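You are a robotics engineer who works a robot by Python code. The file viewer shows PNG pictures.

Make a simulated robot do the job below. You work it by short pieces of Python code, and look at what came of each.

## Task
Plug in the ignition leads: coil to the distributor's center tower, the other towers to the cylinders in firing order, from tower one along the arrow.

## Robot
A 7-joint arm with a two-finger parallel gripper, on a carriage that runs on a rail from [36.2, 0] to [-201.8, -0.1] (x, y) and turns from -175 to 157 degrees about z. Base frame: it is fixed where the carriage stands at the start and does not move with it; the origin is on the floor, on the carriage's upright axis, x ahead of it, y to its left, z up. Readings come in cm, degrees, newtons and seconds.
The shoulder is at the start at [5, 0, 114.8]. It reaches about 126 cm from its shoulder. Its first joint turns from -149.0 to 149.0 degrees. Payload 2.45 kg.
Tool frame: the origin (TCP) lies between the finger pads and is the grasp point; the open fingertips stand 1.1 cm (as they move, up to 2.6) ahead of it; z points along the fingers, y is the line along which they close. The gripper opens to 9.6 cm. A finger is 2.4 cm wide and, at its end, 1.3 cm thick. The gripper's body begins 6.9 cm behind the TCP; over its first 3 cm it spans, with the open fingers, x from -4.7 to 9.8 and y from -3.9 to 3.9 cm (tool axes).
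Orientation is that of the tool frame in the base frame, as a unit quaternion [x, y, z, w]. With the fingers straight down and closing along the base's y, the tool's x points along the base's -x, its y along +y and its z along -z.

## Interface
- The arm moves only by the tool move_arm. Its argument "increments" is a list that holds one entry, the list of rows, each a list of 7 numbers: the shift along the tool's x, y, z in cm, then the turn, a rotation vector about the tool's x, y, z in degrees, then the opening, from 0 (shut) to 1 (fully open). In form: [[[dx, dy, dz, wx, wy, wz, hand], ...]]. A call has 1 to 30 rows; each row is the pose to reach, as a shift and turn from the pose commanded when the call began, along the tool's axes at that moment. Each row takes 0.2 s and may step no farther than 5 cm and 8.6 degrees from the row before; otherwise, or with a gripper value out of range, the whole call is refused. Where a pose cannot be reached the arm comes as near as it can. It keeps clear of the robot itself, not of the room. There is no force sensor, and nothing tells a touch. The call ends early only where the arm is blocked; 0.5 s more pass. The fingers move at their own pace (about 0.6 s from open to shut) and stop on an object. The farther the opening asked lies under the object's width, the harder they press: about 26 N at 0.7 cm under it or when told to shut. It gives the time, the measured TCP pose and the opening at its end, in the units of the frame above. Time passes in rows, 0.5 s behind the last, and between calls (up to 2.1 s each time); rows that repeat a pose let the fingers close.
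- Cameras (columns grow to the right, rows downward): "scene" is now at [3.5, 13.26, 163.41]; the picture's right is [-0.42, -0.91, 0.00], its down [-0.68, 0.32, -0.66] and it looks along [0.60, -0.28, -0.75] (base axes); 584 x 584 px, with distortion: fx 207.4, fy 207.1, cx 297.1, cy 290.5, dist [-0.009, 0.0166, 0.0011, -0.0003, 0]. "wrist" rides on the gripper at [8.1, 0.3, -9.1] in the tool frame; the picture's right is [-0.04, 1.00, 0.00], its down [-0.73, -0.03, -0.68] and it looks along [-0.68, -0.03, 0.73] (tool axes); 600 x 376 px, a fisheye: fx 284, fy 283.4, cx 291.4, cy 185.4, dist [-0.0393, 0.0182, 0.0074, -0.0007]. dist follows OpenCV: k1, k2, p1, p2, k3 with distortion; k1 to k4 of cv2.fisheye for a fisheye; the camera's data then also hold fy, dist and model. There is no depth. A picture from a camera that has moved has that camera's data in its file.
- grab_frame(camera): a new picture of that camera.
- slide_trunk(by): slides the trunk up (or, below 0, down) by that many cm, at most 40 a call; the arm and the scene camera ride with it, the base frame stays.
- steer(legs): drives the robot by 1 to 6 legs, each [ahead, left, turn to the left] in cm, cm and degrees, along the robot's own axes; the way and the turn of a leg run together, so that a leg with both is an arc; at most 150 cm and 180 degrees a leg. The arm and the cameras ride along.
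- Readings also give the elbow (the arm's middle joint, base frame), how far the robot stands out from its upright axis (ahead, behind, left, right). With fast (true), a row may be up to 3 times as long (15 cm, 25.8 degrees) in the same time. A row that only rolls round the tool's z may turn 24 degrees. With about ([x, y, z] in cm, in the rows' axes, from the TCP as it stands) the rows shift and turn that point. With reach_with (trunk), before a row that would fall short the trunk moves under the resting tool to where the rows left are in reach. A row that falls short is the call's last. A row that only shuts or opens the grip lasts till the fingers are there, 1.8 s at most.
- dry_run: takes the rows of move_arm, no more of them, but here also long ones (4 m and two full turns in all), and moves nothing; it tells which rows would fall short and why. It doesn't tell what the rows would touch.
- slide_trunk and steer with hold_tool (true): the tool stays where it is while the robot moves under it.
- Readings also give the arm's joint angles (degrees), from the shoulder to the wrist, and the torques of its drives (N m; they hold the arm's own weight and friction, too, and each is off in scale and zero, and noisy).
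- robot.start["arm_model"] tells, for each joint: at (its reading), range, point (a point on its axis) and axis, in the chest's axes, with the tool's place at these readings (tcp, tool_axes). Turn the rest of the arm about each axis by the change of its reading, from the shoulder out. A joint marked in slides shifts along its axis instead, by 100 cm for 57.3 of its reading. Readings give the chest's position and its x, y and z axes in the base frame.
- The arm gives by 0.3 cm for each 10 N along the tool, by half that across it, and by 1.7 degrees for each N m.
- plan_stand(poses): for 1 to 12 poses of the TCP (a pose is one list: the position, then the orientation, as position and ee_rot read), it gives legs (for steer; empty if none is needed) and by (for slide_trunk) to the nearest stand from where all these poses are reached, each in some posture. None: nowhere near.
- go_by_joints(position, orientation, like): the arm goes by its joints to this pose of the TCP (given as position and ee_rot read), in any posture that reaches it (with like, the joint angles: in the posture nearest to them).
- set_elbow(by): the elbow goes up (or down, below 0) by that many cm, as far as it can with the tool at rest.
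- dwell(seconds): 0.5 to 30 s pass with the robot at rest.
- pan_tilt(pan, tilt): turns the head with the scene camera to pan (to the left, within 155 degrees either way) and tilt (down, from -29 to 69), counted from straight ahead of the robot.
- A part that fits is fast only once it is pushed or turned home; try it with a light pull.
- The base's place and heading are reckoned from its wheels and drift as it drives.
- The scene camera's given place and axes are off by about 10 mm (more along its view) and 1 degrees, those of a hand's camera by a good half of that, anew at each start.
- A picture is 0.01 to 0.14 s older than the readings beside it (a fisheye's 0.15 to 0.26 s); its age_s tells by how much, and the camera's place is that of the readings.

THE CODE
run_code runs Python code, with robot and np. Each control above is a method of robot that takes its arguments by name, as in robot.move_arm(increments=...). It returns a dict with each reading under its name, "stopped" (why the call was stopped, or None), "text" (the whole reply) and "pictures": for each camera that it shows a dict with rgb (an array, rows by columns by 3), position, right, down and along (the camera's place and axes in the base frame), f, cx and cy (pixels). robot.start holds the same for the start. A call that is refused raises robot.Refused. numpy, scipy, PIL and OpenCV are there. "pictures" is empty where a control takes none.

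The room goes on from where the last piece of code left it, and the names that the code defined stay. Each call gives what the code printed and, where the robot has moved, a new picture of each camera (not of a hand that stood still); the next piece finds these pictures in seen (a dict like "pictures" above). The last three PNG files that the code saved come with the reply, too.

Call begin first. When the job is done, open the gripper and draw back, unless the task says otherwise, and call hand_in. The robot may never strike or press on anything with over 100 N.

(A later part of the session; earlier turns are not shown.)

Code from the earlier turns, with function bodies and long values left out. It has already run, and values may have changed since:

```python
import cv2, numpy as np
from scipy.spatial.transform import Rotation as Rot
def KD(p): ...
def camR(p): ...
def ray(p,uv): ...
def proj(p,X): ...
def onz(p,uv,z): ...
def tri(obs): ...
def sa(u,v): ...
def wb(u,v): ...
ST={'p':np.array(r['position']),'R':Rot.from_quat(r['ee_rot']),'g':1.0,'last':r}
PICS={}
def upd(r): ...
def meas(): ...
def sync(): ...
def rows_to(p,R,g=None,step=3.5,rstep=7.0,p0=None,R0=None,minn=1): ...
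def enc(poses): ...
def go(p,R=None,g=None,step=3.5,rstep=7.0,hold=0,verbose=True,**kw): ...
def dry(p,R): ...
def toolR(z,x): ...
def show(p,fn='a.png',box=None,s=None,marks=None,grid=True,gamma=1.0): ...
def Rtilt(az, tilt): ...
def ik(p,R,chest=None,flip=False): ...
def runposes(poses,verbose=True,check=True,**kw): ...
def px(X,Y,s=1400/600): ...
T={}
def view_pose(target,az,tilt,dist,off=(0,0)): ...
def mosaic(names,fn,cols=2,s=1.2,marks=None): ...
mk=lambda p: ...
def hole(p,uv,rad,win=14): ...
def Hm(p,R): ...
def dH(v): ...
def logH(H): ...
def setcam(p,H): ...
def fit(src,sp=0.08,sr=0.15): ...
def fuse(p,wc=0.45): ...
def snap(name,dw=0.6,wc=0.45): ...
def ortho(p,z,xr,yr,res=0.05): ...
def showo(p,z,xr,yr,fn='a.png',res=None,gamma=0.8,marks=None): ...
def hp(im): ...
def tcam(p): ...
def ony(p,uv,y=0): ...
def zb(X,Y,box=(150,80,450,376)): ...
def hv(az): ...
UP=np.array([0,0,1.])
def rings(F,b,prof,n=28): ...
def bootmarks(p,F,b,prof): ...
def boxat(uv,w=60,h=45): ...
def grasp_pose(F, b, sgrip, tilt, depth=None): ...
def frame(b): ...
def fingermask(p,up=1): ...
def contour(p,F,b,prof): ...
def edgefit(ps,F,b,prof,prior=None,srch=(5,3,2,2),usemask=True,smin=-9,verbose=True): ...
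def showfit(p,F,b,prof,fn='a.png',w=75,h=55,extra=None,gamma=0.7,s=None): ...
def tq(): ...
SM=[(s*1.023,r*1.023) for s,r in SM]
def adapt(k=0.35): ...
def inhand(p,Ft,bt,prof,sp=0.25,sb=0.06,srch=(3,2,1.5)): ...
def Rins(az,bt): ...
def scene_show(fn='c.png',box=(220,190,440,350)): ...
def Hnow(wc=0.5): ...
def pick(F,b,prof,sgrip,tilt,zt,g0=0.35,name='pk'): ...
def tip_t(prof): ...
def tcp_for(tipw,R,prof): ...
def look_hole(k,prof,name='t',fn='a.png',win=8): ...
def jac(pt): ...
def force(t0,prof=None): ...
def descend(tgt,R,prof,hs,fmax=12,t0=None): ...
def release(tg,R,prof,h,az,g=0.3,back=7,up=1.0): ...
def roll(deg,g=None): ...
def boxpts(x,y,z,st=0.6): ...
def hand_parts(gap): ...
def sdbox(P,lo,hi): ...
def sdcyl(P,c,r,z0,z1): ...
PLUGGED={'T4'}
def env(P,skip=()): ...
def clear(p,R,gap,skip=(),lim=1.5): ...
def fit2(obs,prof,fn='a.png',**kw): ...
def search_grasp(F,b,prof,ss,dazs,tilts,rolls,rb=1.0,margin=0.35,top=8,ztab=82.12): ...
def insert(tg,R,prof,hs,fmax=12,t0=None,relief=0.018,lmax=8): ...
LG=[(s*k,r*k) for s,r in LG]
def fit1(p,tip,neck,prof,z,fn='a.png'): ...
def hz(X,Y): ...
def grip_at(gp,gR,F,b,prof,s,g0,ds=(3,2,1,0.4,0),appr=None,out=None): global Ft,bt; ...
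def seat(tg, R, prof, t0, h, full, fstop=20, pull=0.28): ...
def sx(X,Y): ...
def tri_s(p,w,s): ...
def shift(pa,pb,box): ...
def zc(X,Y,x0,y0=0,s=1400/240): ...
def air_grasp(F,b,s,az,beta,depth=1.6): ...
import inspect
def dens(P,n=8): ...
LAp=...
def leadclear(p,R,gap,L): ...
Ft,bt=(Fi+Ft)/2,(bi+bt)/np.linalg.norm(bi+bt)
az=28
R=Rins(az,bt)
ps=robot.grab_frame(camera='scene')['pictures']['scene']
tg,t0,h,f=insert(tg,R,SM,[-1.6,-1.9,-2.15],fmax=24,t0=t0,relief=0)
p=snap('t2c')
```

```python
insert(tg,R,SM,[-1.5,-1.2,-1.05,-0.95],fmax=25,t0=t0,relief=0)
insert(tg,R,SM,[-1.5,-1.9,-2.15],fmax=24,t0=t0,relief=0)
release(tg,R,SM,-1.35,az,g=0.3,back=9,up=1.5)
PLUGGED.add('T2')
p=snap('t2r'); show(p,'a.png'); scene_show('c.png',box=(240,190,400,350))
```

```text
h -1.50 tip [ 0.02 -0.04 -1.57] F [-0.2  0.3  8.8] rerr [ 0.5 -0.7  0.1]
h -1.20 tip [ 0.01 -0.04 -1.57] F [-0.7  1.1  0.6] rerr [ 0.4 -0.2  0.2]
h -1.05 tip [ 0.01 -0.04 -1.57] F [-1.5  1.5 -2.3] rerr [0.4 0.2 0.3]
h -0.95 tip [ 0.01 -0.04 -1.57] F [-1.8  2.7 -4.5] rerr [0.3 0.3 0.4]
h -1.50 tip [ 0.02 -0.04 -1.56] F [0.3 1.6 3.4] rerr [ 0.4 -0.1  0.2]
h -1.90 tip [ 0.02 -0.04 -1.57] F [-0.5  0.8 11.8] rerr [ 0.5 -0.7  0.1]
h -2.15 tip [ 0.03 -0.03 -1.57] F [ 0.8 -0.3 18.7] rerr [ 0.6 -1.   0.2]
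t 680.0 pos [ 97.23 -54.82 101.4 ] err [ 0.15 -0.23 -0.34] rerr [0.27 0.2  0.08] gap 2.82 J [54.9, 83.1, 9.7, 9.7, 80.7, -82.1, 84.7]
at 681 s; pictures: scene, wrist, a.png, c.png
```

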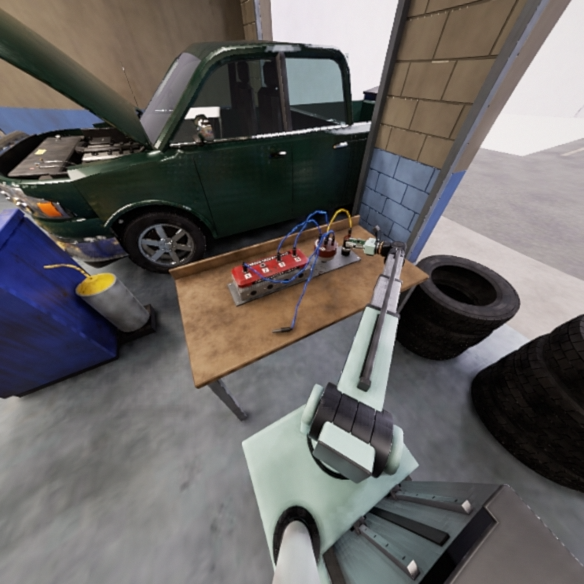

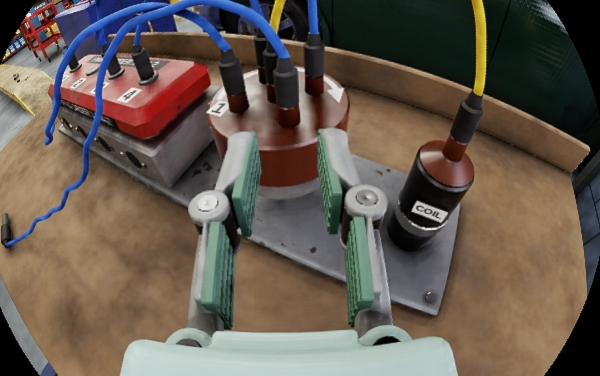

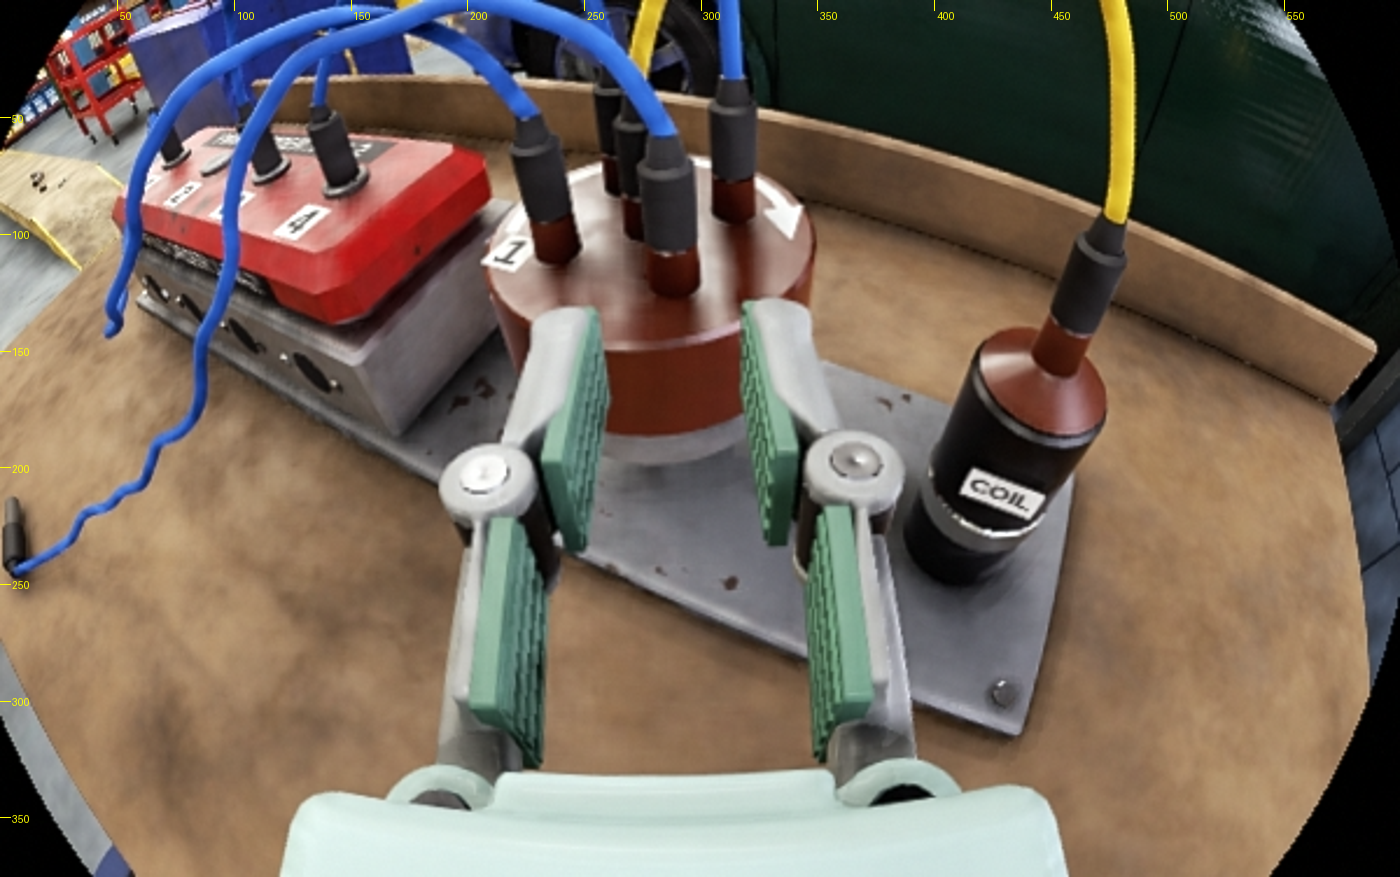

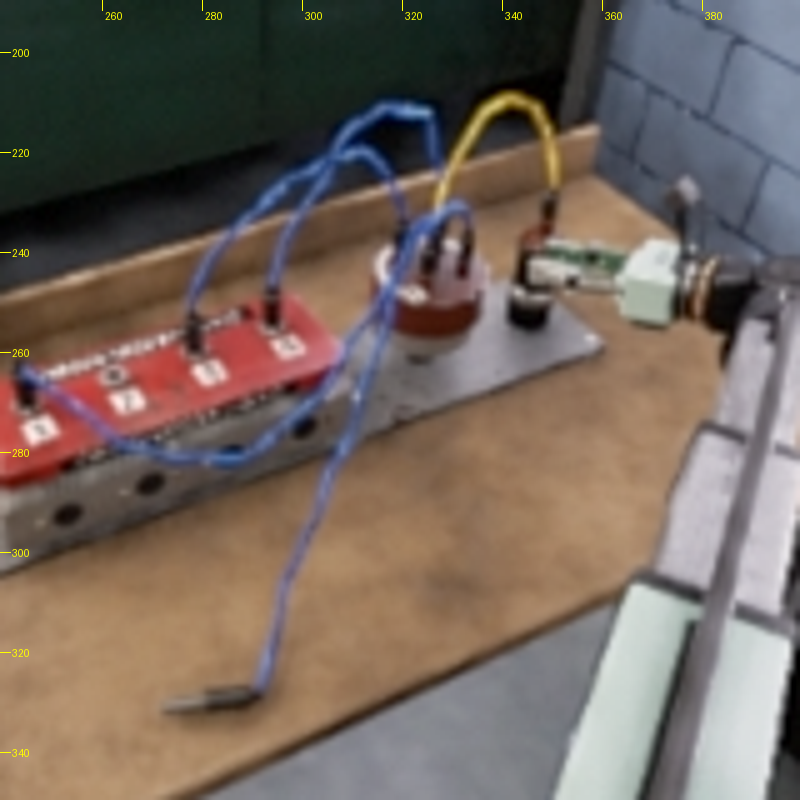

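```python
R=Rtilt(10,88)
go([98.5,-60,99.5],R,g=0.6,step=2,rstep=4,verbose=False)
go([101.5,-64.0,95.5],Rtilt(8,92),step=2,rstep=4)
p=snap('co1')
u=proj(p,T['CO']); print(u)
show(p,'a.png',box=boxat(u+np.array([0,-10]),45,45),gamma=0.7,s=10)
p2=PICS['t2r']; show(p2,'b.png',box=(200,20,350,135),gamma=0.7,s=8)
```

```text
t 683.4 pos [101.71 -64.16  95.18] err [ 0.21 -0.16 -0.32] rerr [0.41 0.16 0.2 ] gap 5.75 J [54.8, 76.1, 11.0, 11.0, 99.0, -64.2, 74.1]
[282.85  64.86]
at 684 s; pictures: scene, wrist, a.png, b.png
```

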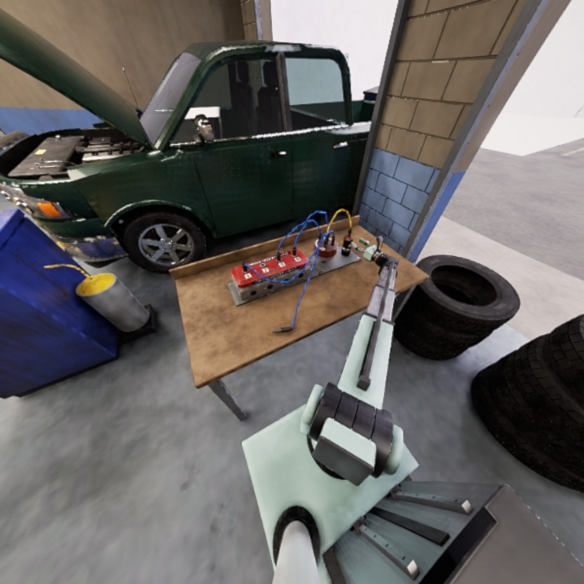

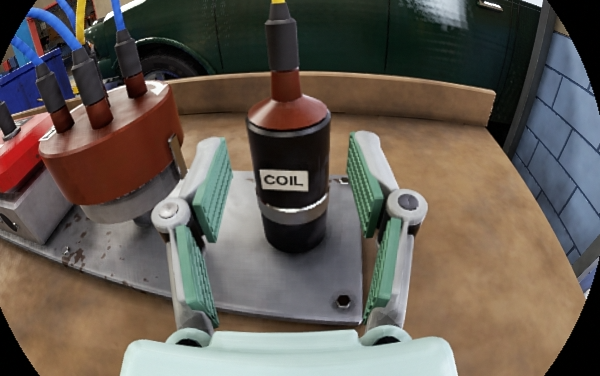

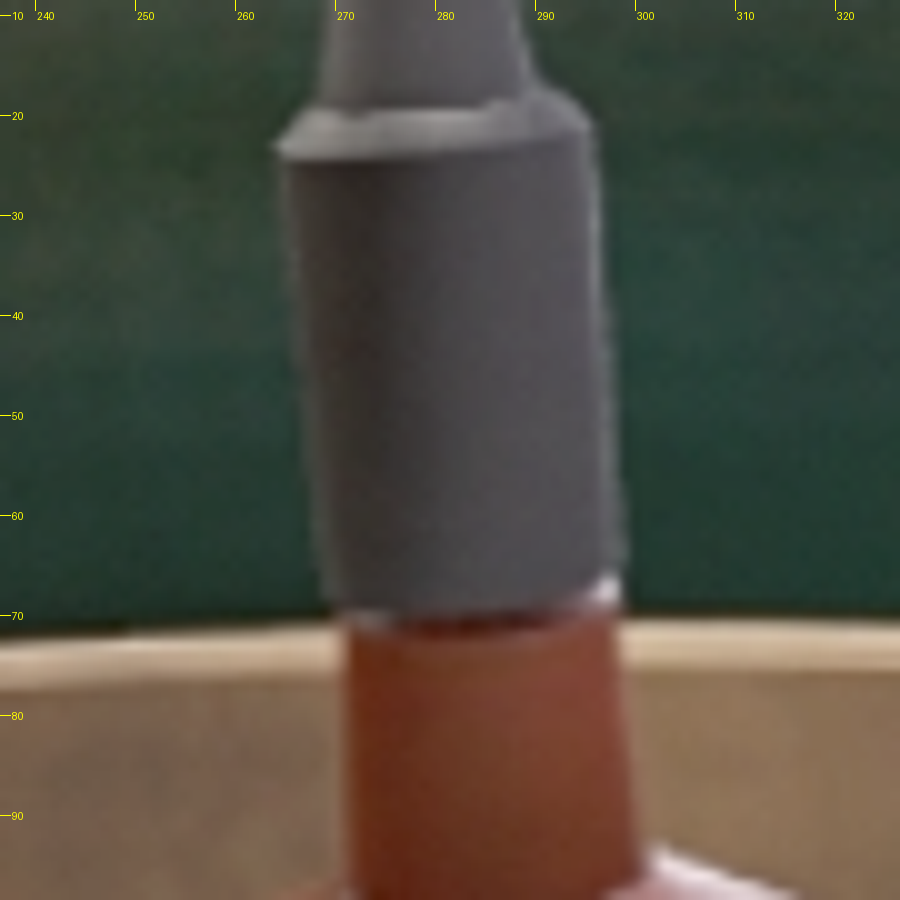

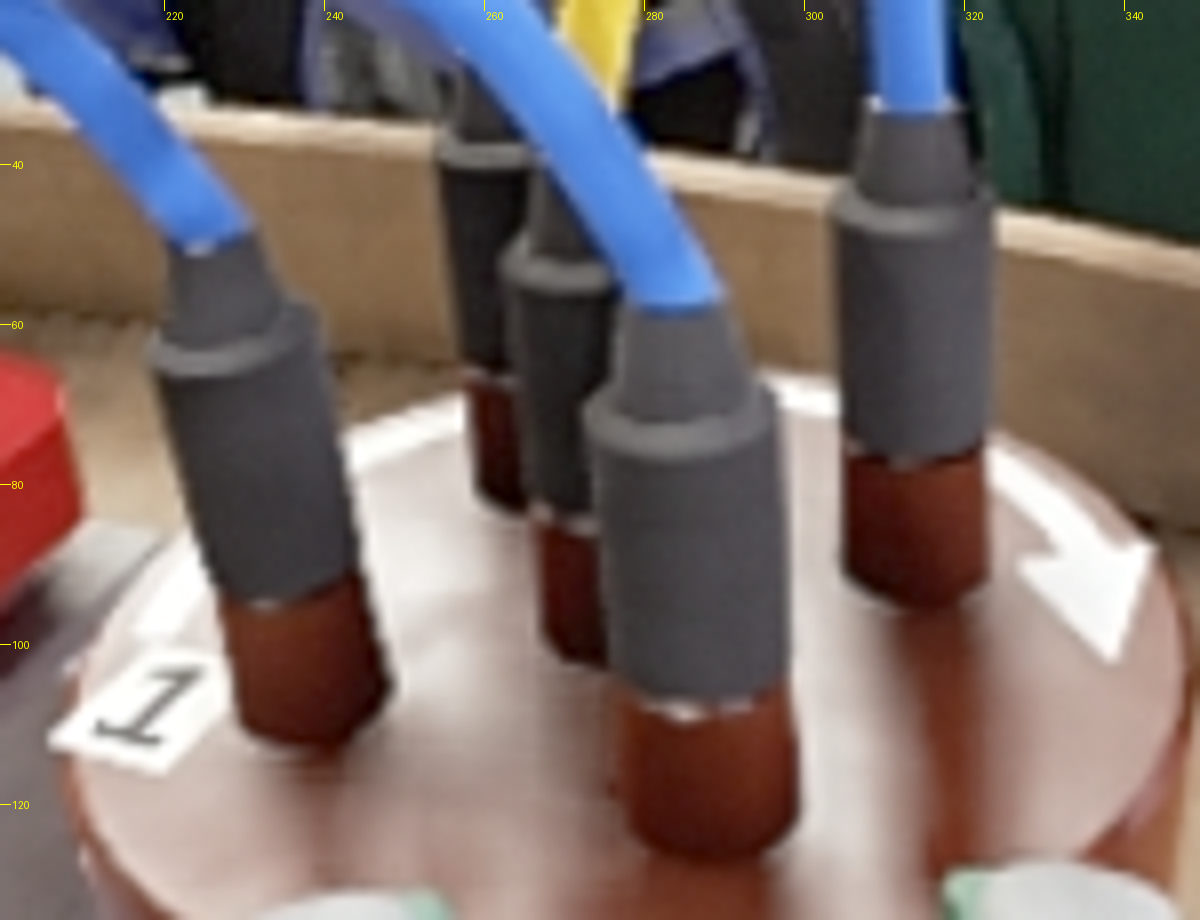

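```python
F=T['CO']+np.array([-0.12,0,0.02]); b=-UP
F2,b2=edgefit([PICS['co1'],PICS['t2r'],PICS['t2c']],F,b,[(0.0,0.86)]+SM[3:],prior=lambda f,bb:np.r_[(f-F)/0.3,bb[:2]/0.05])
az=8
F=np.array([F2[0],F2[1],98.05])*np.array([.5,.5,1])+np.array([F[0],F[1],0])*.5; print(F)
gp,gR=air_grasp(F,b,-1.75,az,-80,1.75); print(gp,ik(gp,gR),clear(gp,gR,3.3,skip=('CO',)))
go([101,-64.1,101.5],gR,g=0.35,step=2,verbose=False)
gp=gp+np.array([-0.05,0.05,0.2])
ok=grip_at(gp,gR,F,b,SM,-1.75,0.35)
if ok:
    print('gap',ST['last']['finger_gap'])
    mp,mR=meas(); print('tip',mp+mR.apply(tip_t(SM)), 'cmd tip',ST['p']+ST['R'].apply(tip_t(SM)))
```

```text
fit F [109.23 -63.14  97.96] b [-0.02, -0.022, -1.0] medres px 0.35 n 236
[109.2  -63.1   98.05]
[107.49 -63.34 100.1 ] (array([ 51.2,  82.7,  11.4,  11.4,  82.7, -58.5,  87.5]), True) [(0.89, 'tip', 'CO')]
3 [0. 0. 0.] [ 0.06 -0.2  -0.37]
2 [-0.5  0.   0.3] [ 0.12 -0.11 -0.39]
1 [-0.   0.1  0.2] [ 0.14 -0.02 -0.26]
0.4 [-0.9 -0.2  0. ] [ 0.14 -0.09 -0.31]
0 [-0.2 -0.1 -0.1] [ 0.19 -0.18 -0.44]
fit F [109.25 -63.09  98.1 ] b [0.04, -0.012, -0.999] medres px 0.26 n 127
t 691.6 pos [107.6  -63.28  99.92] err [ 0.16  0.01 -0.38] rerr [0.53 0.21 0.09] gap 1.8 J [51.0, 82.6, 11.4, 11.4, 82.7, -58.7, 87.9]
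pred [-1.48  0.08  1.98] [-0.98  0.    0.21]
gap 1.8
tip [109.33 -63.08  96.68] cmd tip [109.18 -63.13  97.07]
at 692 s; pictures: scene, wrist, a.png
```

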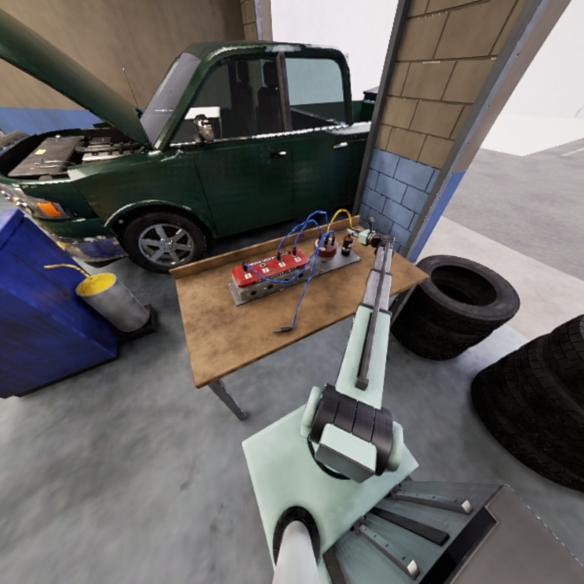

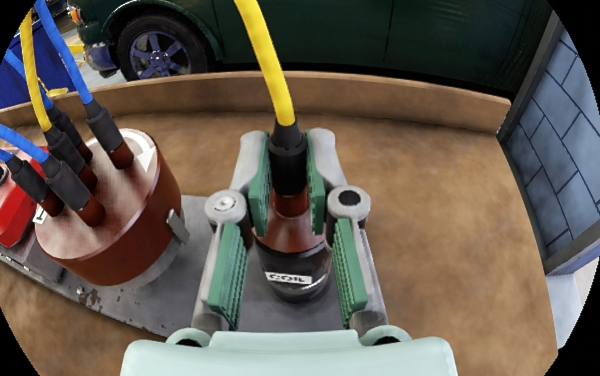

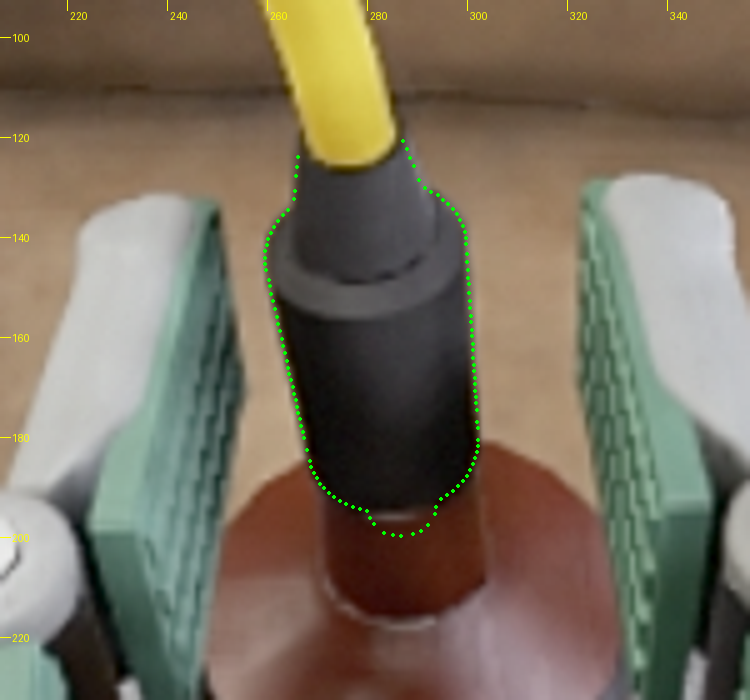

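```python
tg=np.array([109.18,-63.13,98.03]); R=gR
tg,t0,h,f=insert(tg,R,SM,[-0.96,-1.15,-1.35,-1.55,-1.7,-1.85,-2.0],fmax=19,relief=0.01)
release(tg,R,SM,-1.05,az,g=0.33,back=9,up=1.5)
p=snap('co2'); u=proj(p,T['CO']); show(p,'a.png',box=boxat(u+np.array([0,-10]),45,45),gamma=0.7,s=10)
```

```text
h -0.96 tip [ 0.16  0.05 -1.34] F [0. 0. 0.] rerr [0.6 0.  0.3]
h -1.15 tip [ 0.15  0.05 -1.35] F [ 0.1 -0.3  2.7] rerr [ 0.5 -0.   0.2]
h -1.35 tip [ 0.15  0.05 -1.36] F [ 0.1 -1.1  6.7] rerr [ 0.5 -0.2  0. ]
h -1.55 tip [ 0.16  0.05 -1.37] F [-0.1 -1.8 10.9] rerr [ 0.5 -0.5  0. ]
h -1.70 tip [ 0.17  0.08 -1.37] F [ 0.8 -1.8 13.4] rerr [ 0.5 -0.9  0. ]
h -1.85 tip [ 0.06  0.01 -1.38] F [ 1.8 -2.1 17.2] rerr [ 0.5 -0.9  0. ]
h -2.00 tip [ 0.05  0.04 -1.39] F [ 2.4 -2.2 19.8] rerr [ 0.5 -1.1  0. ]
t 699.4 pos [ 98.58 -64.75 101.23] err [ 0.   -0.13 -0.48] rerr [0.07 0.01 0.3 ] gap 3.13 J [56.6, 83.1, 10.2, 10.2, 82.2, -64.1, 87.2]
at 700 s; pictures: scene, wrist, a.png
```

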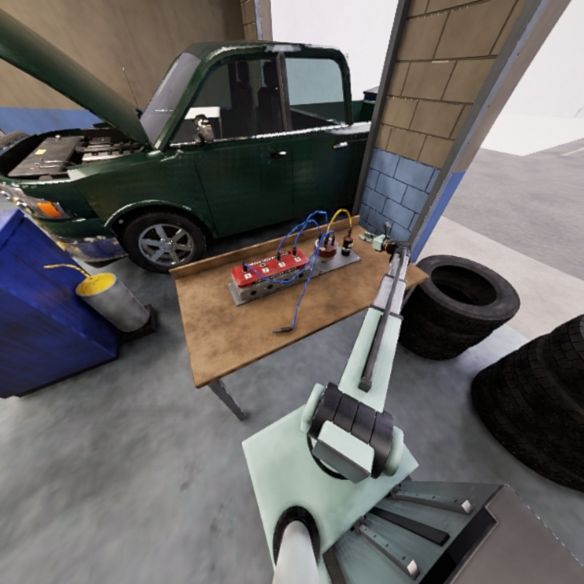

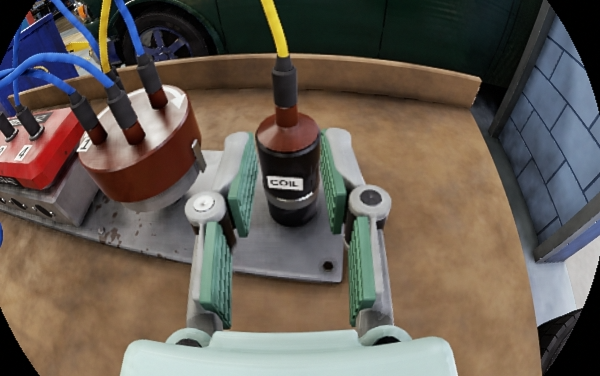

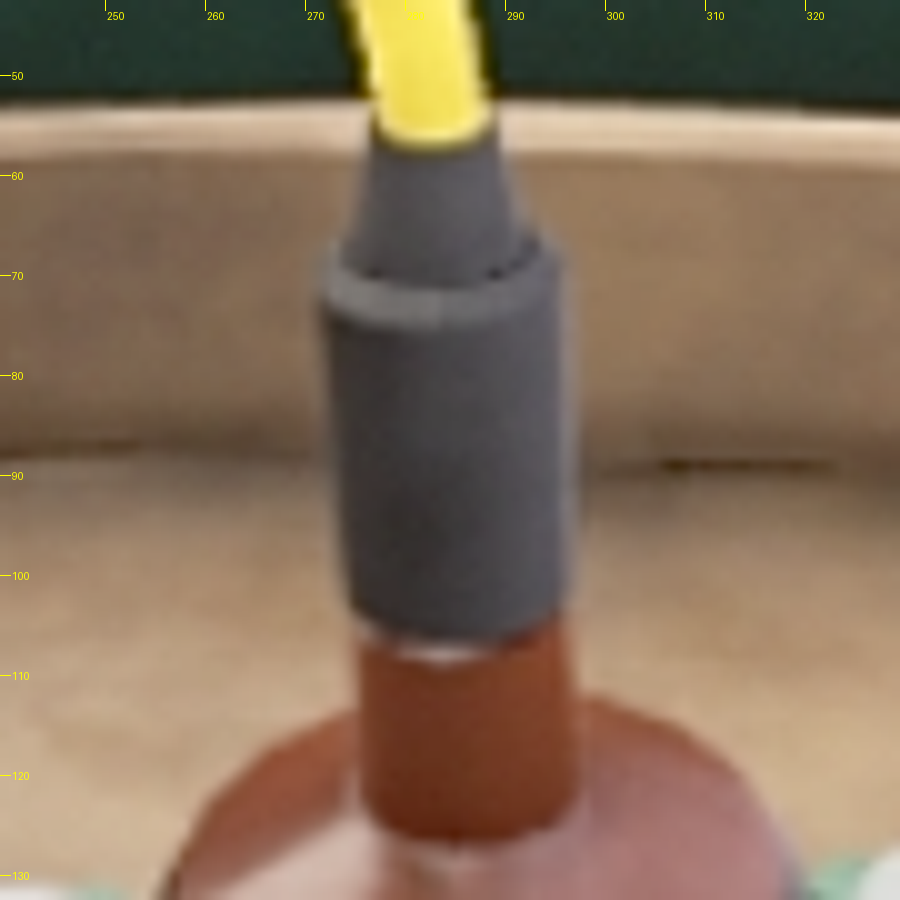

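```python
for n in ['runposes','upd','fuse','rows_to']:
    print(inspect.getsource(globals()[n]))
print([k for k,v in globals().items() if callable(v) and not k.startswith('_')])
ps=robot.grab_frame(camera='scene')['pictures']['scene']
n_=onz(ps,(291,328),83.1); t_=onz(ps,(272.5,331),83.1); print(n_,t_)
b=(t_-n_)/np.linalg.norm(t_-n_); F=(t_+n_)/2+b*0.5
gp,gR=grasp_pose(F,b,-2.6,18,1.85); print(gp)
for cx in (28,24,20,16):
    print(cx,ik(gp,gR,chest=[cx,0,114.75]),ik(gp+UP*10,gR,chest=[cx,0,114.75]))
```

```text
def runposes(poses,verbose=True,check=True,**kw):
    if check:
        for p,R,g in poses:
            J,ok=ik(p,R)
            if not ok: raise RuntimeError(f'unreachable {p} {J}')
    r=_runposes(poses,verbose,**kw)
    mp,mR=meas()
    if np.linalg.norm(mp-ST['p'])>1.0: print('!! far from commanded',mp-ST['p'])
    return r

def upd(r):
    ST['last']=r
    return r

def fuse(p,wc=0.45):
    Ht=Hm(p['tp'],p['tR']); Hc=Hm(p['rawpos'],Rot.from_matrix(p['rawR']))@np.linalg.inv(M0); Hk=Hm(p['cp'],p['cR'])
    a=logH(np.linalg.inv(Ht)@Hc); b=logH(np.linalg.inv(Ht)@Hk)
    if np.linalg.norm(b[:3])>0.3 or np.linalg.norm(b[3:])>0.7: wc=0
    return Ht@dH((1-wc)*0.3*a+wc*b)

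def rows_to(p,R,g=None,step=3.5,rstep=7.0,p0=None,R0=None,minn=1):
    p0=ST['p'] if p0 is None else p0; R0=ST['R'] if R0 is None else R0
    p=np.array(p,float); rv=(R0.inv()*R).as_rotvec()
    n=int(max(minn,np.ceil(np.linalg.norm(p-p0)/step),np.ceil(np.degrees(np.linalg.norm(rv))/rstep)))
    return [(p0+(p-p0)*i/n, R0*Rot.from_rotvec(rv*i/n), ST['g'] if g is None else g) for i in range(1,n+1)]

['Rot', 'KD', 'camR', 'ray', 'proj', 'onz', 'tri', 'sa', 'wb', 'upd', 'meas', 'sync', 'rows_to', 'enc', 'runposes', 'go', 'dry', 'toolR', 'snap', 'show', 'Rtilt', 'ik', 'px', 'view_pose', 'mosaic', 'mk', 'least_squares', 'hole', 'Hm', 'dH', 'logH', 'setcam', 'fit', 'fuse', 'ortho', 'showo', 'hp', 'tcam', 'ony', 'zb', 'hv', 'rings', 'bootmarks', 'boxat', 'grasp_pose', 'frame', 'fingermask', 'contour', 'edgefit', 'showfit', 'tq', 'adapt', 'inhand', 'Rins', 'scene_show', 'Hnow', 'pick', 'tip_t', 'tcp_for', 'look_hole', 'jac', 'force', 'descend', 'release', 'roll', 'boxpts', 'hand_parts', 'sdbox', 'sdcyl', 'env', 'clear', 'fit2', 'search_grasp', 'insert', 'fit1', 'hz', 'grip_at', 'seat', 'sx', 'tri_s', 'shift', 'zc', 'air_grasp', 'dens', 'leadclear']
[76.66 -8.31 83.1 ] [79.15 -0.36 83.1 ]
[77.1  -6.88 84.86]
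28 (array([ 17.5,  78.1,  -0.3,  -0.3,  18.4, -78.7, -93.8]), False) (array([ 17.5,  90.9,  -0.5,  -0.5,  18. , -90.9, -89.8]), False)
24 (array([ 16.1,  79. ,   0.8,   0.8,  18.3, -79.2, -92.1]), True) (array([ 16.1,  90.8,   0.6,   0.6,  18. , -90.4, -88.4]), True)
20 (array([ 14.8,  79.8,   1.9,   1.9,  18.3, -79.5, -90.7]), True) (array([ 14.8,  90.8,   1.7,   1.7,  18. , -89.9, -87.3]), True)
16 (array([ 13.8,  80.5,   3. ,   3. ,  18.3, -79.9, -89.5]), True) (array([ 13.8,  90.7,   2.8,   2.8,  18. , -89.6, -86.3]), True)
at 700 s; pictures: none, as the robot has not moved
```

```python
go([94,-64,110],Rtilt(20,55),g=0.5,verbose=False)
go([93,-60,116],Rtilt(40,0))
roll(-212)
def chestH():
    H=np.eye(4); H[:3,:3]=np.array(ST['last']['chest axes']).T; H[:3,3]=ST['last']['chest position']; return H
H0=chestH(); e0=meas()[0]-ST['p']
r=upd(robot.steer(legs=[[-12,0,0]])); print(r['text'])
H1=chestH(); D=H1@np.linalg.inv(H0)
ST['p']=D[:3,:3]@ST['p']+D[:3,3]; ST['R']=Rot.from_matrix(D[:3,:3])*ST['R']
mp,mR=meas(); print(e0,mp-ST['p'],np.degrees((mR*ST['R'].inv()).as_rotvec()))
```

```text
t 704.0 pos [ 93.01 -60.25 115.57] err [ 0.01 -0.25 -0.43] rerr [0.32 0.12 0.13] gap 4.84 J [45.0, 104.8, 12.1, 12.1, 0.2, -105.1, 94.8]
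t 706.9 pos [ 93.12 -60.22 115.69] err [ 0.12 -0.22 -0.31] rerr [0.35 0.11 0.02] gap 4.84 J [44.9, 104.8, 12.1, 12.1, 0.1, -105.1, -117.1]
time_s: 708.6
position: [81.05, -60.18, 115.75]
ee_rot: [-0.588, 0.809, 0.003, 0.001]
finger_gap: 4.84
joint angles: [45.0, 104.8, 12.1, 12.1, 0.1, -105.1, -117.1]
joint torques: [-0.54, 29.66, 9.51, 7.25, 0.14, 0.04, -0.03]
elbow: [74.28, -53.61, 134.67]
trunk travel left (down, up): [-65.3, 5.7]
robot x, y, heading: [15.53, 0.32, 0.1]
stands out: [70.5, 238.7, 28.9, 70.7]
chest position: [15.98, -0.02, 114.7]
chest axes: [[1.0, 0.0, 0.0001], [0.0, 1.0, 0.0], [-0.0001, 0.0, 1.0]]
head pan, tilt: [-28.0, 47.9]
[ 0.12 -0.22 -0.31] [-0.03 -0.35 -0.16] [ 0.35  0.12 -0.06]
at 709 s; pictures: scene, wrist
```

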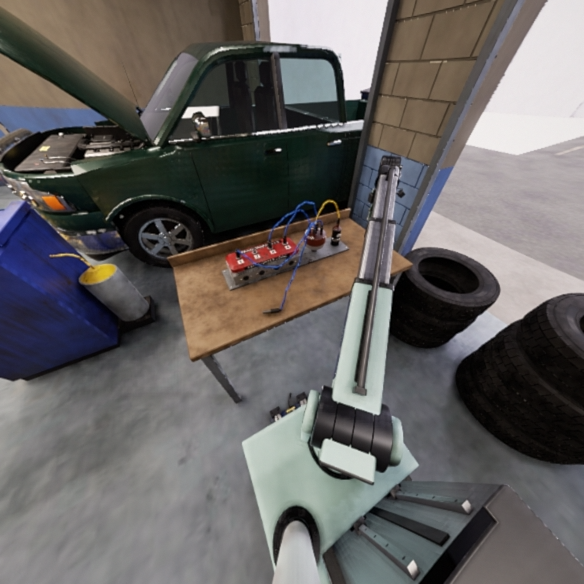

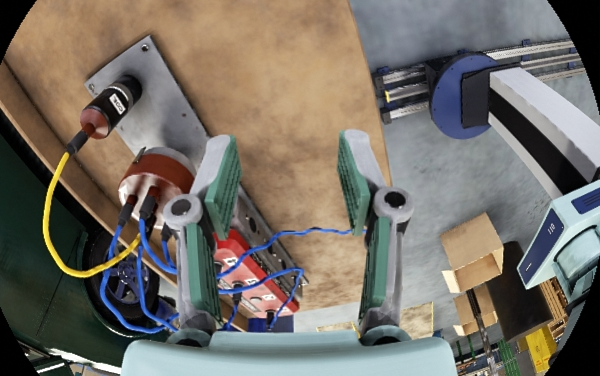

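```python
ST['p']=np.array([81.0,-60,116.0]); ST['R']=Rot.from_matrix(D[:3,:3]).inv()*ST['R']
gp,gR=grasp_pose(F,b,-2.6,18,1.85)
go([79,-20,108],gR,g=0.5,verbose=False)
go(gp+np.array([-1,-2,11]),gR,g=0.5)
p=snap('p0'); show(p,'a.png')
```

```text
t 714.1 pos [76.37 -9.01 95.71] err [ 0.27 -0.13 -0.15] rerr [ 0.2   0.02 -0.01] gap 4.84 J [16.1, 91.5, 2.8, 2.8, 18.2, -91.1, -88.2]
at 715 s; pictures: scene, wrist, a.png
```

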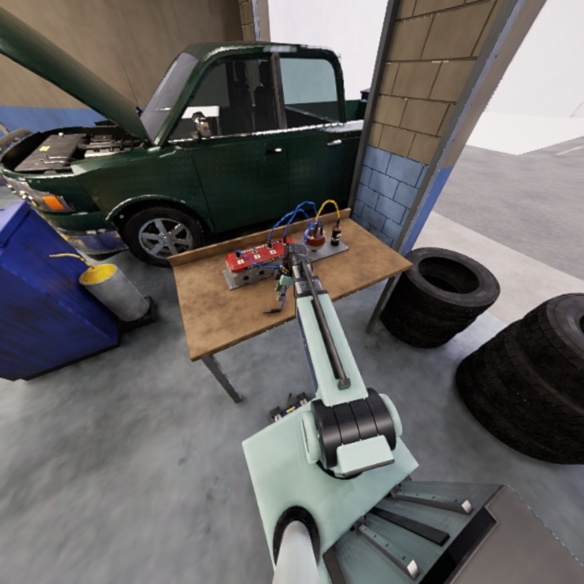

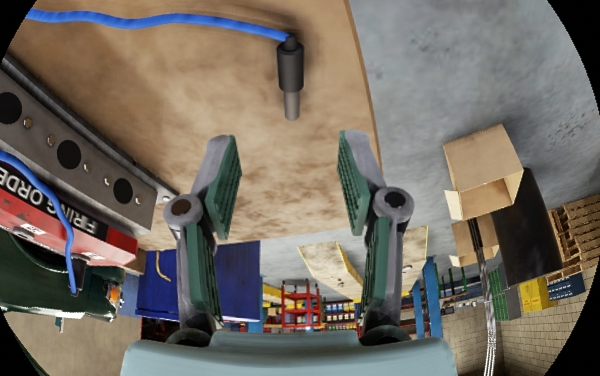

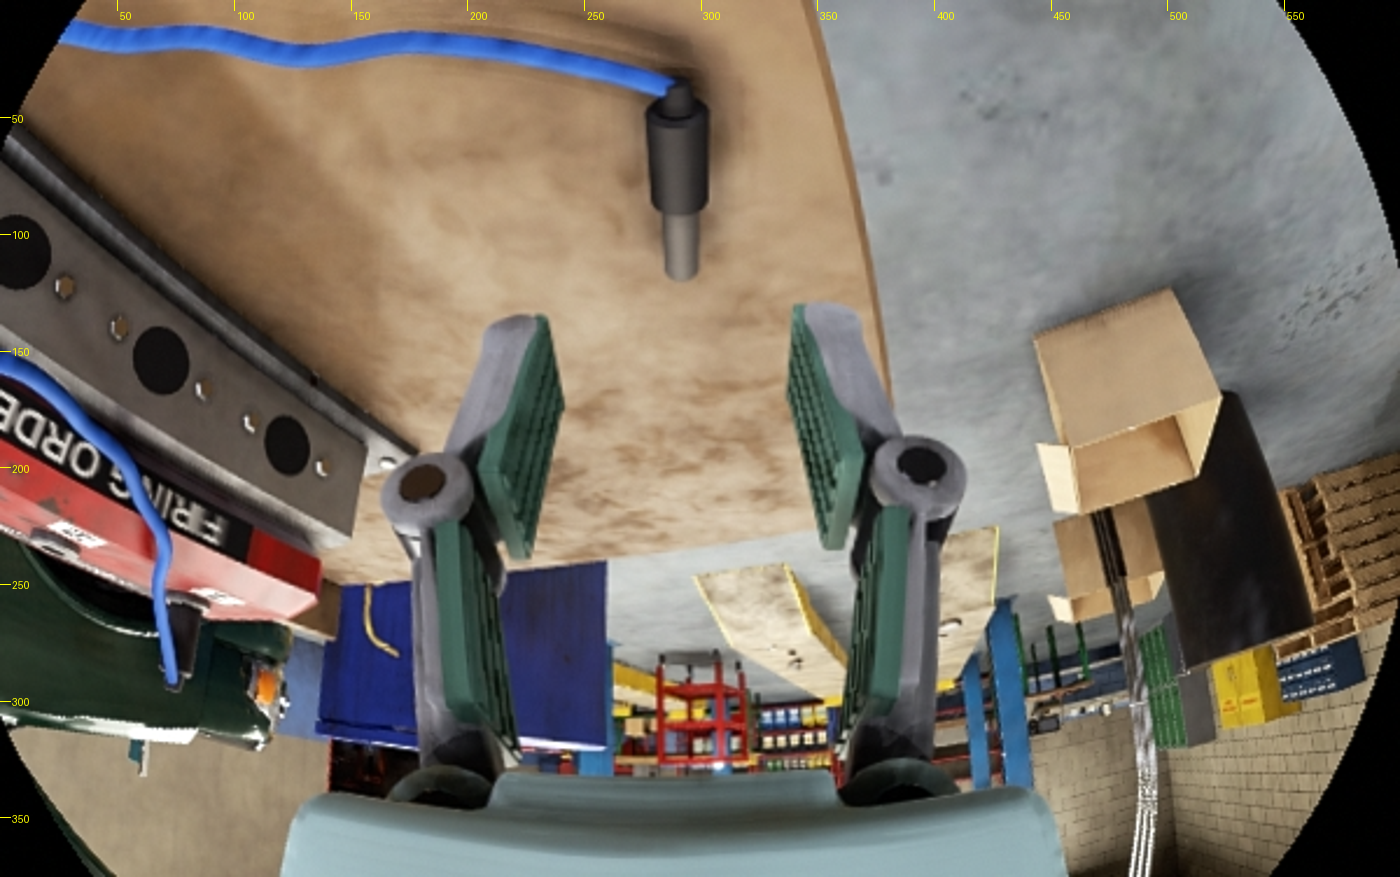

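```python
F,b=fit1(p,(682,272),(679,85),LG,83.08,fn='b.png')
gp,gR=grasp_pose(F,b,-2.4,18,1.85)
go(gp+UP*4.5,gR,g=0.38,step=2)
p=snap('p1'); F,b=edgefit([p,PICS['p0']],F,b,LG,prior=lambda f,b:np.r_[(f[2]-83.08)/0.05,b[2]/0.01]); showfit(p,F,b,LG,'a.png',s=5,h=80)
F1,b1=edgefit([p],F,b,LG,prior=lambda f,b:np.r_[(f[2]-83.08)/0.05,b[2]/0.01])
F2,b2=edgefit([p,PICS['p0']],F,b,LG)
print([onz(PICS['p0'],px(*u),82.6).round(1) for u in [(660,88),(600,68),(500,48),(400,42)]])
```

```text
fit F [77.68 -3.92 83.08] b [0.319, 0.948, -0.002] medres px 0.21 n 104
t 716.1 pos [76.89 -6.67 89.47] err [0.16 0.07 0.13] rerr [0.34 0.11 0.26] gap 3.61 J [13.8, 84.9, 2.8, 2.8, 18.3, -83.9, -87.2]
fit F [77.64 -3.81 83.1 ] b [0.324, 0.946, -0.005] medres px 0.49 n 244
fit F [77.61 -3.81 83.15] b [0.322, 0.947, -0.005] medres px 0.28 n 146
fit F [77.61 -3.88 83.18] b [0.325, 0.945, -0.02] medres px 0.49 n 242
[array([76.7, -8.4, 82.6]), array([78.2, -9.8, 82.6]), array([ 80.7, -11.9,  82.6]), array([ 83.4, -13.7,  82.6])]
at 717 s; pictures: scene, wrist, b.png, a.png
```

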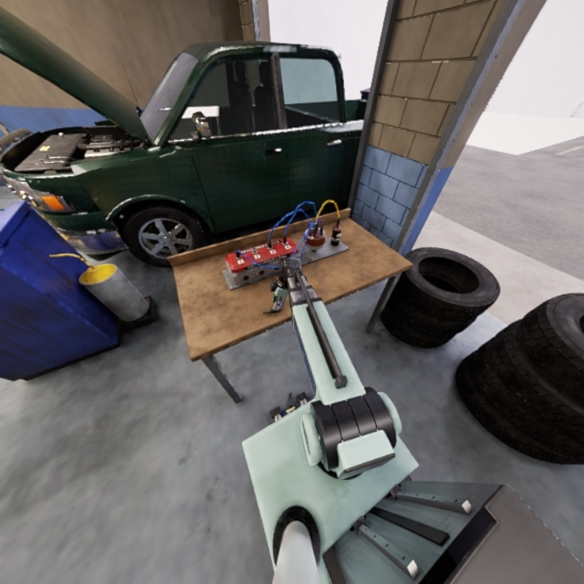

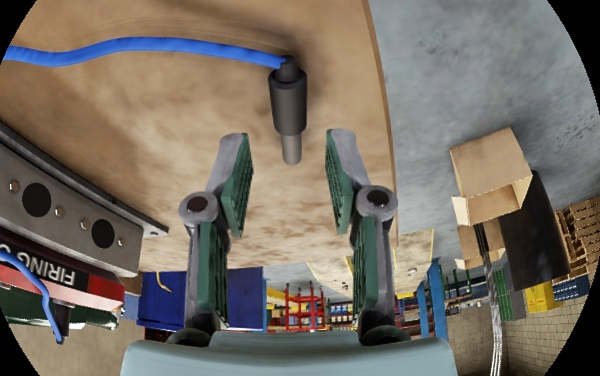

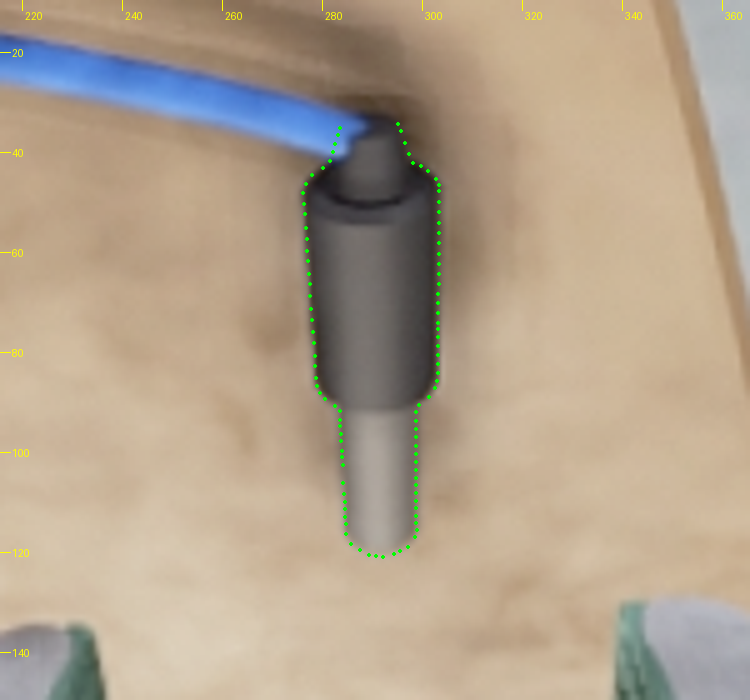

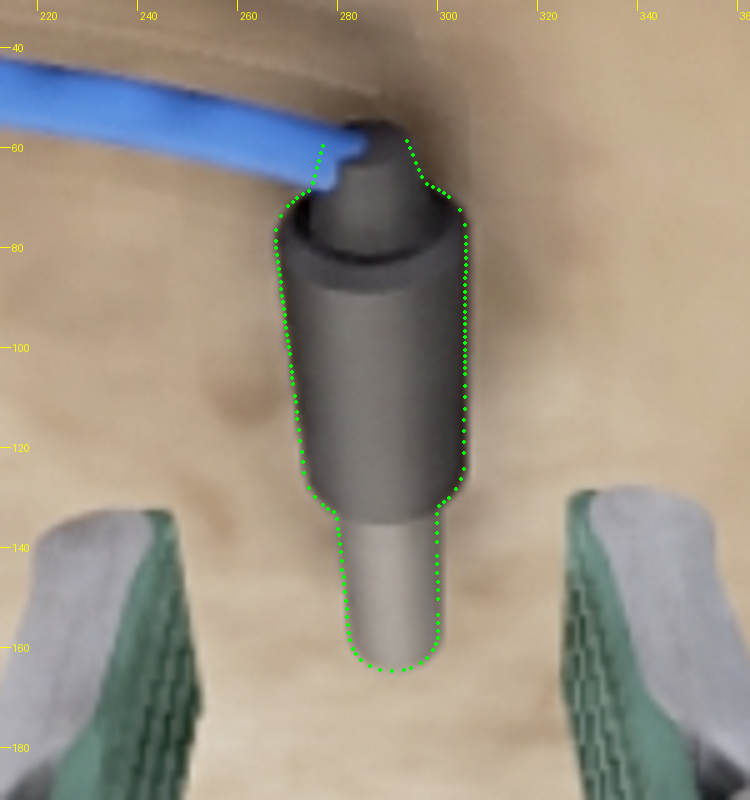

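```python
for tilt in (18,24):
  bt0=np.array([-np.sin(np.radians(90-tilt)),0,np.cos(np.radians(90-tilt))]); Ft0=np.array([0,0.08,1.85])+2.4*bt0
  for az in (-40,-30,-20,-12,0,10,20):
    R=Rins(az,bt0); p_=T['C2']-R.apply(Ft0)
    print(tilt,az,ik(p_,R),clear(p_,R,3.4,lim=2.0),leadclear(p_,R,3.4,LAp))
for tilt in (18,24):
    gp,gR=grasp_pose(F,b,-2.4,tilt,1.85); P=np.vstack([gR.apply(v) for v in hand_parts(2.0).values()]); print(tilt,gp,'lowest rel TCP',P[:,2].min())
```

```text
18 -40 (array([ -4.4,  82.4,   7.5,   7.5, -72. , -44.5, -97.6]), True) [(1.03, 'tip', 'C2'), (1.13, 'body', 'engine'), (1.52, 'tip', 'engine')] {'tip': 2.6, 'knuckle': 0.2, 'body': 2.1, 'cam': 4.8, 'wrist': 9.3}
18 -30 (array([  -2. ,   82.1,    6.8,    6.8,  -68.8,  -32.7, -103.9]), True) [(1.03, 'tip', 'C2'), (1.13, 'body', 'engine'), (1.52, 'tip', 'engine')] {'tip': 2.2, 'knuckle': 0.4, 'body': 1.8, 'cam': 5.5, 'wrist': 9.0}
18 -20 (array([   1. ,   81.9,    6.3,    6.3,  -59.8,  -21. , -115.8]), True) [(1.03, 'tip', 'C2'), (1.35, 'body', 'engine'), (1.52, 'tip', 'engine')] {'tip': 2.0, 'knuckle': 0.5, 'body': 1.8, 'cam': 6.0, 'wrist': 8.7}
18 -12 (array([   3.6,   81.9,    6.1,    6.1,  -38.9,  -12.8, -139.2]), True) [(1.03, 'tip', 'C2'), (1.52, 'tip', 'engine'), (1.99, 'body', 'engine')] {'tip': 2.0, 'knuckle': 0.8, 'body': 1.9, 'cam': 6.4, 'wrist': 8.4}
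18 0 (array([  7.6,  81.8,   6.1,   6.1,  36.2, -12.3, 142.1]), True) [(1.03, 'tip', 'C2'), (1.52, 'tip', 'engine')] {'tip': 2.2, 'knuckle': 1.3, 'body': 2.0, 'cam': 7.0, 'wrist': 7.7}
18 10 (array([ 10.8,  82. ,   6.4,   6.4,  61.8, -22.6, 113.5]), True) [(1.03, 'tip', 'C2'), (1.52, 'tip', 'engine')] {'tip': 2.5, 'knuckle': 1.8, 'body': 2.2, 'cam': 7.6, 'wrist': 7.0}
18 20 (array([ 13.7,  82.2,   6.9,   6.9,  69.4, -34.4, 102.8]), True) [(1.03, 'tip', 'C2'), (1.38, 'body', 'engine'), (1.52, 'tip', 'engine')] {'tip': 3.1, 'knuckle': 2.3, 'body': 2.4, 'cam': 8.3, 'wrist': 6.3}
24 -40 (array([  -4. ,   84.3,    7.6,    7.6,  -61.9,  -46. , -106.2]), True) [(0.99, 'tip', 'C2'), (1.49, 'tip', 'engine')] {'tip': 2.6, 'knuckle': 0.5, 'body': 2.6, 'cam': 5.3, 'wrist': 9.7}
24 -30 (array([  -1.6,   84.1,    6.9,    6.9,  -55.9,  -35.3, -115.7]), True) [(0.99, 'tip', 'C2'), (1.49, 'tip', 'engine')] {'tip': 2.2, 'knuckle': 0.8, 'body': 2.5, 'cam': 5.9, 'wrist': 9.7}
24 -20 (array([   1.2,   83.9,    6.5,    6.5,  -43.2,  -25.4, -131.9]), True) [(0.99, 'tip', 'C2'), (1.49, 'tip', 'engine')] {'tip': 2.0, 'knuckle': 0.9, 'body': 2.6, 'cam': 6.5, 'wrist': 9.6}
24 -12 (array([   3.7,   83.9,    6.3,    6.3,  -23.2,  -19.6, -154.6]), True) [(0.99, 'tip', 'C2'), (1.49, 'tip', 'engine')] {'tip': 2.1, 'knuckle': 1.2, 'body': 2.7, 'cam': 6.9, 'wrist': 9.4}
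24 0 (array([  7.5,  83.9,   6.3,   6.3,  21.2, -19.3, 156.8]), True) [(0.99, 'tip', 'C2'), (1.49, 'tip', 'engine')] {'tip': 2.3, 'knuckle': 1.6, 'body': 3.0, 'cam': 7.5, 'wrist': 9.1}
24 10 (array([ 10.6,  84. ,   6.5,   6.5,  45.6, -26.7, 128.9]), True) [(0.99, 'tip', 'C2'), (1.49, 'tip', 'engine')] {'tip': 2.7, 'knuckle': 2.0, 'body': 3.2, 'cam': 8.0, 'wrist': 8.5}
24 20 (array([ 13.3,  84.1,   7. ,   7. ,  57. , -36.8, 114.1]), True) [(0.99, 'tip', 'C2'), (1.49, 'tip', 'engine')] {'tip': 3.2, 'knuckle': 2.4, 'body': 3.4, 'cam': 8.6, 'wrist': 7.9}
18 [76.68 -6.61 84.88] lowest rel TCP -2.8609507161874057
24 [76.62 -6.78 84.81] lowest rel TCP -2.881391313521763
at 717 s; pictures: none, as the robot has not moved
```

```python
F=np.array([77.6,-3.81,83.12]); b=np.array([0.323,0.946,0]); b/=np.linalg.norm(b)
Ft,bt=pick(F,b,LG,-2.4,20,84.93,g0=0.38)
print(ST['last']['finger_gap'])
go(ST['p']+UP*3,step=1.0,verbose=False)
go(ST['p']+np.array([1,-2,6]),step=2.0)
p=snap('p2'); Fi,bi=inhand(p,Ft,bt,LG); print(Ft,bt)
showfit(tcam(p),Fi,bi,LG,'a.png',s=5,h=70)
```

```text
t 718.9 pos [76.61 -6.74 84.92] err [-0.   -0.04 -0.01] rerr [0.45 0.33 0.16] gap 3.61 J [14.5, 80.2, 2.9, 2.9, 20.5, -79.7, -89.3]
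[-0.31 18.79 -6.19 -4.21  0.66  0.09 -0.07] [-0.93 18.56 -6.14 -4.18  0.56  0.05 -0.08]
fit F [77.55 -3.87 83.12] b [0.322, 0.947, -0.003] medres px 0.25 n 135
t 720.9 pos [76.62 -6.75 84.93] err [ 0.01 -0.05  0.  ] rerr [0.26 0.22 0.06] gap 2.06 J [14.5, 80.2, 2.9, 2.9, 20.5, -79.7, -89.3]
before closing [-2.25  0.04  2.7 ] [-0.938, 0.0, 0.346]
2.06
t 723.5 pos [77.82 -8.75 93.82] err [ 0.21 -0.05 -0.11] rerr [0.28 0.37 0.09] gap 2.06 J [16.2, 89.4, 3.1, 3.1, 20.1, -89.0, -87.7]
in hand F [-2.2   0.08  2.7 ] b [-0.936, -0.003, 0.351] beta -69.4 tip [-6.01  0.07  4.13]
[-2.25  0.08  2.7 ] [-0.94  0.    0.35]
at 724 s; pictures: scene, wrist, a.png
```

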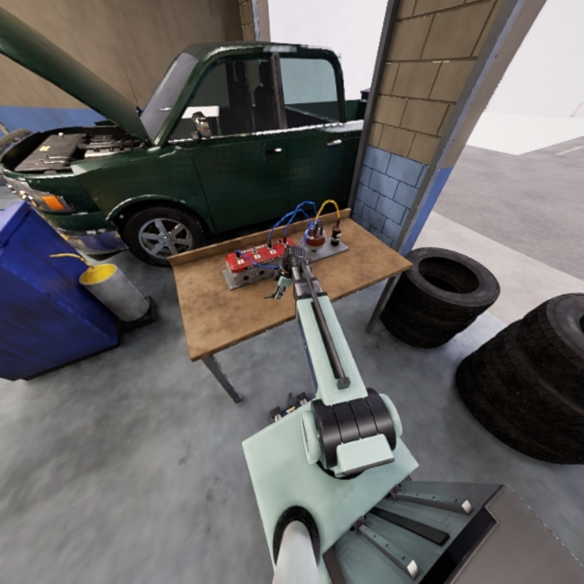

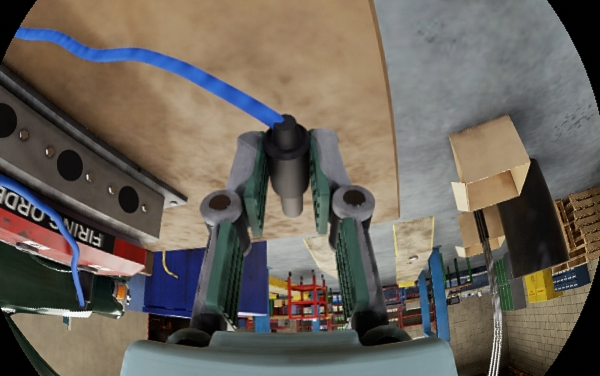

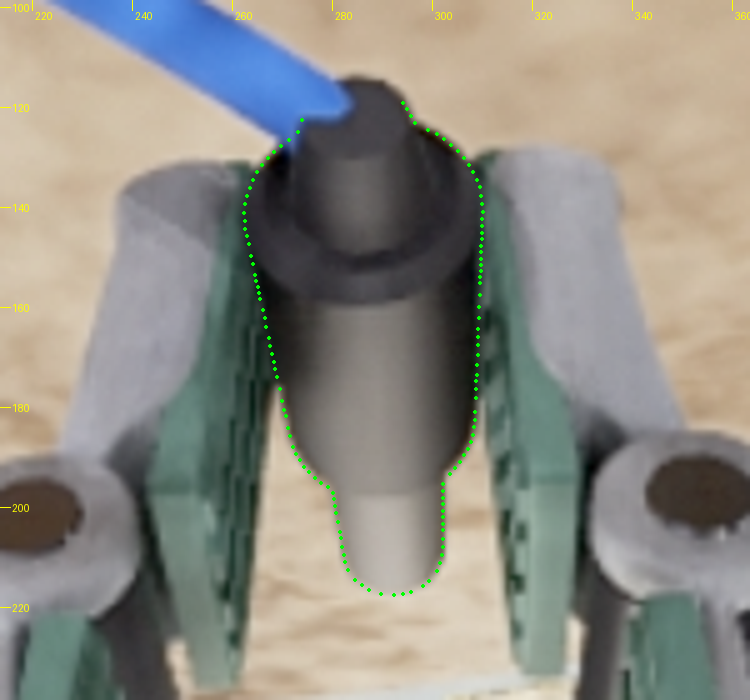

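```python
Ft,bt=(Fi+Ft)/2,(bi+bt)/np.linalg.norm(bi+bt); bt[1]=0
az=-24; R=Rins(az,bt)
W=[([80,-7,103],Rtilt(-95,15)),([86,-3,110],Rtilt(-65,50)),([97,-2,112],Rins(-35,bt))]
for w in W: print(ik(*w))
for w in W: go(*w,step=2.5,rstep=5,verbose=False)
p=snap('p3'); Fi,bi=inhand(p,Ft,bt,LG); show(p,'a.png'); scene_show('c.png',box=(210,180,370,320))
```

```text
(array([  1.3,  98.8,   4.1,   4.1, -15.2, -99.4, -88.8]), True)
(array([ -11.7,   98.8,    4. ,    4. ,  -48.4,  -85.7, -105.3]), True)
(array([  -9.2,   94.6,    4.1,    4.1,  -58.5,  -50.1, -115. ]), True)
in hand F [-2.3   0.09  2.84] b [-0.946, -0.001, 0.325] beta -71.0 tip [-6.15  0.08  4.17]
at 732 s; pictures: scene, wrist, a.png, c.png
```

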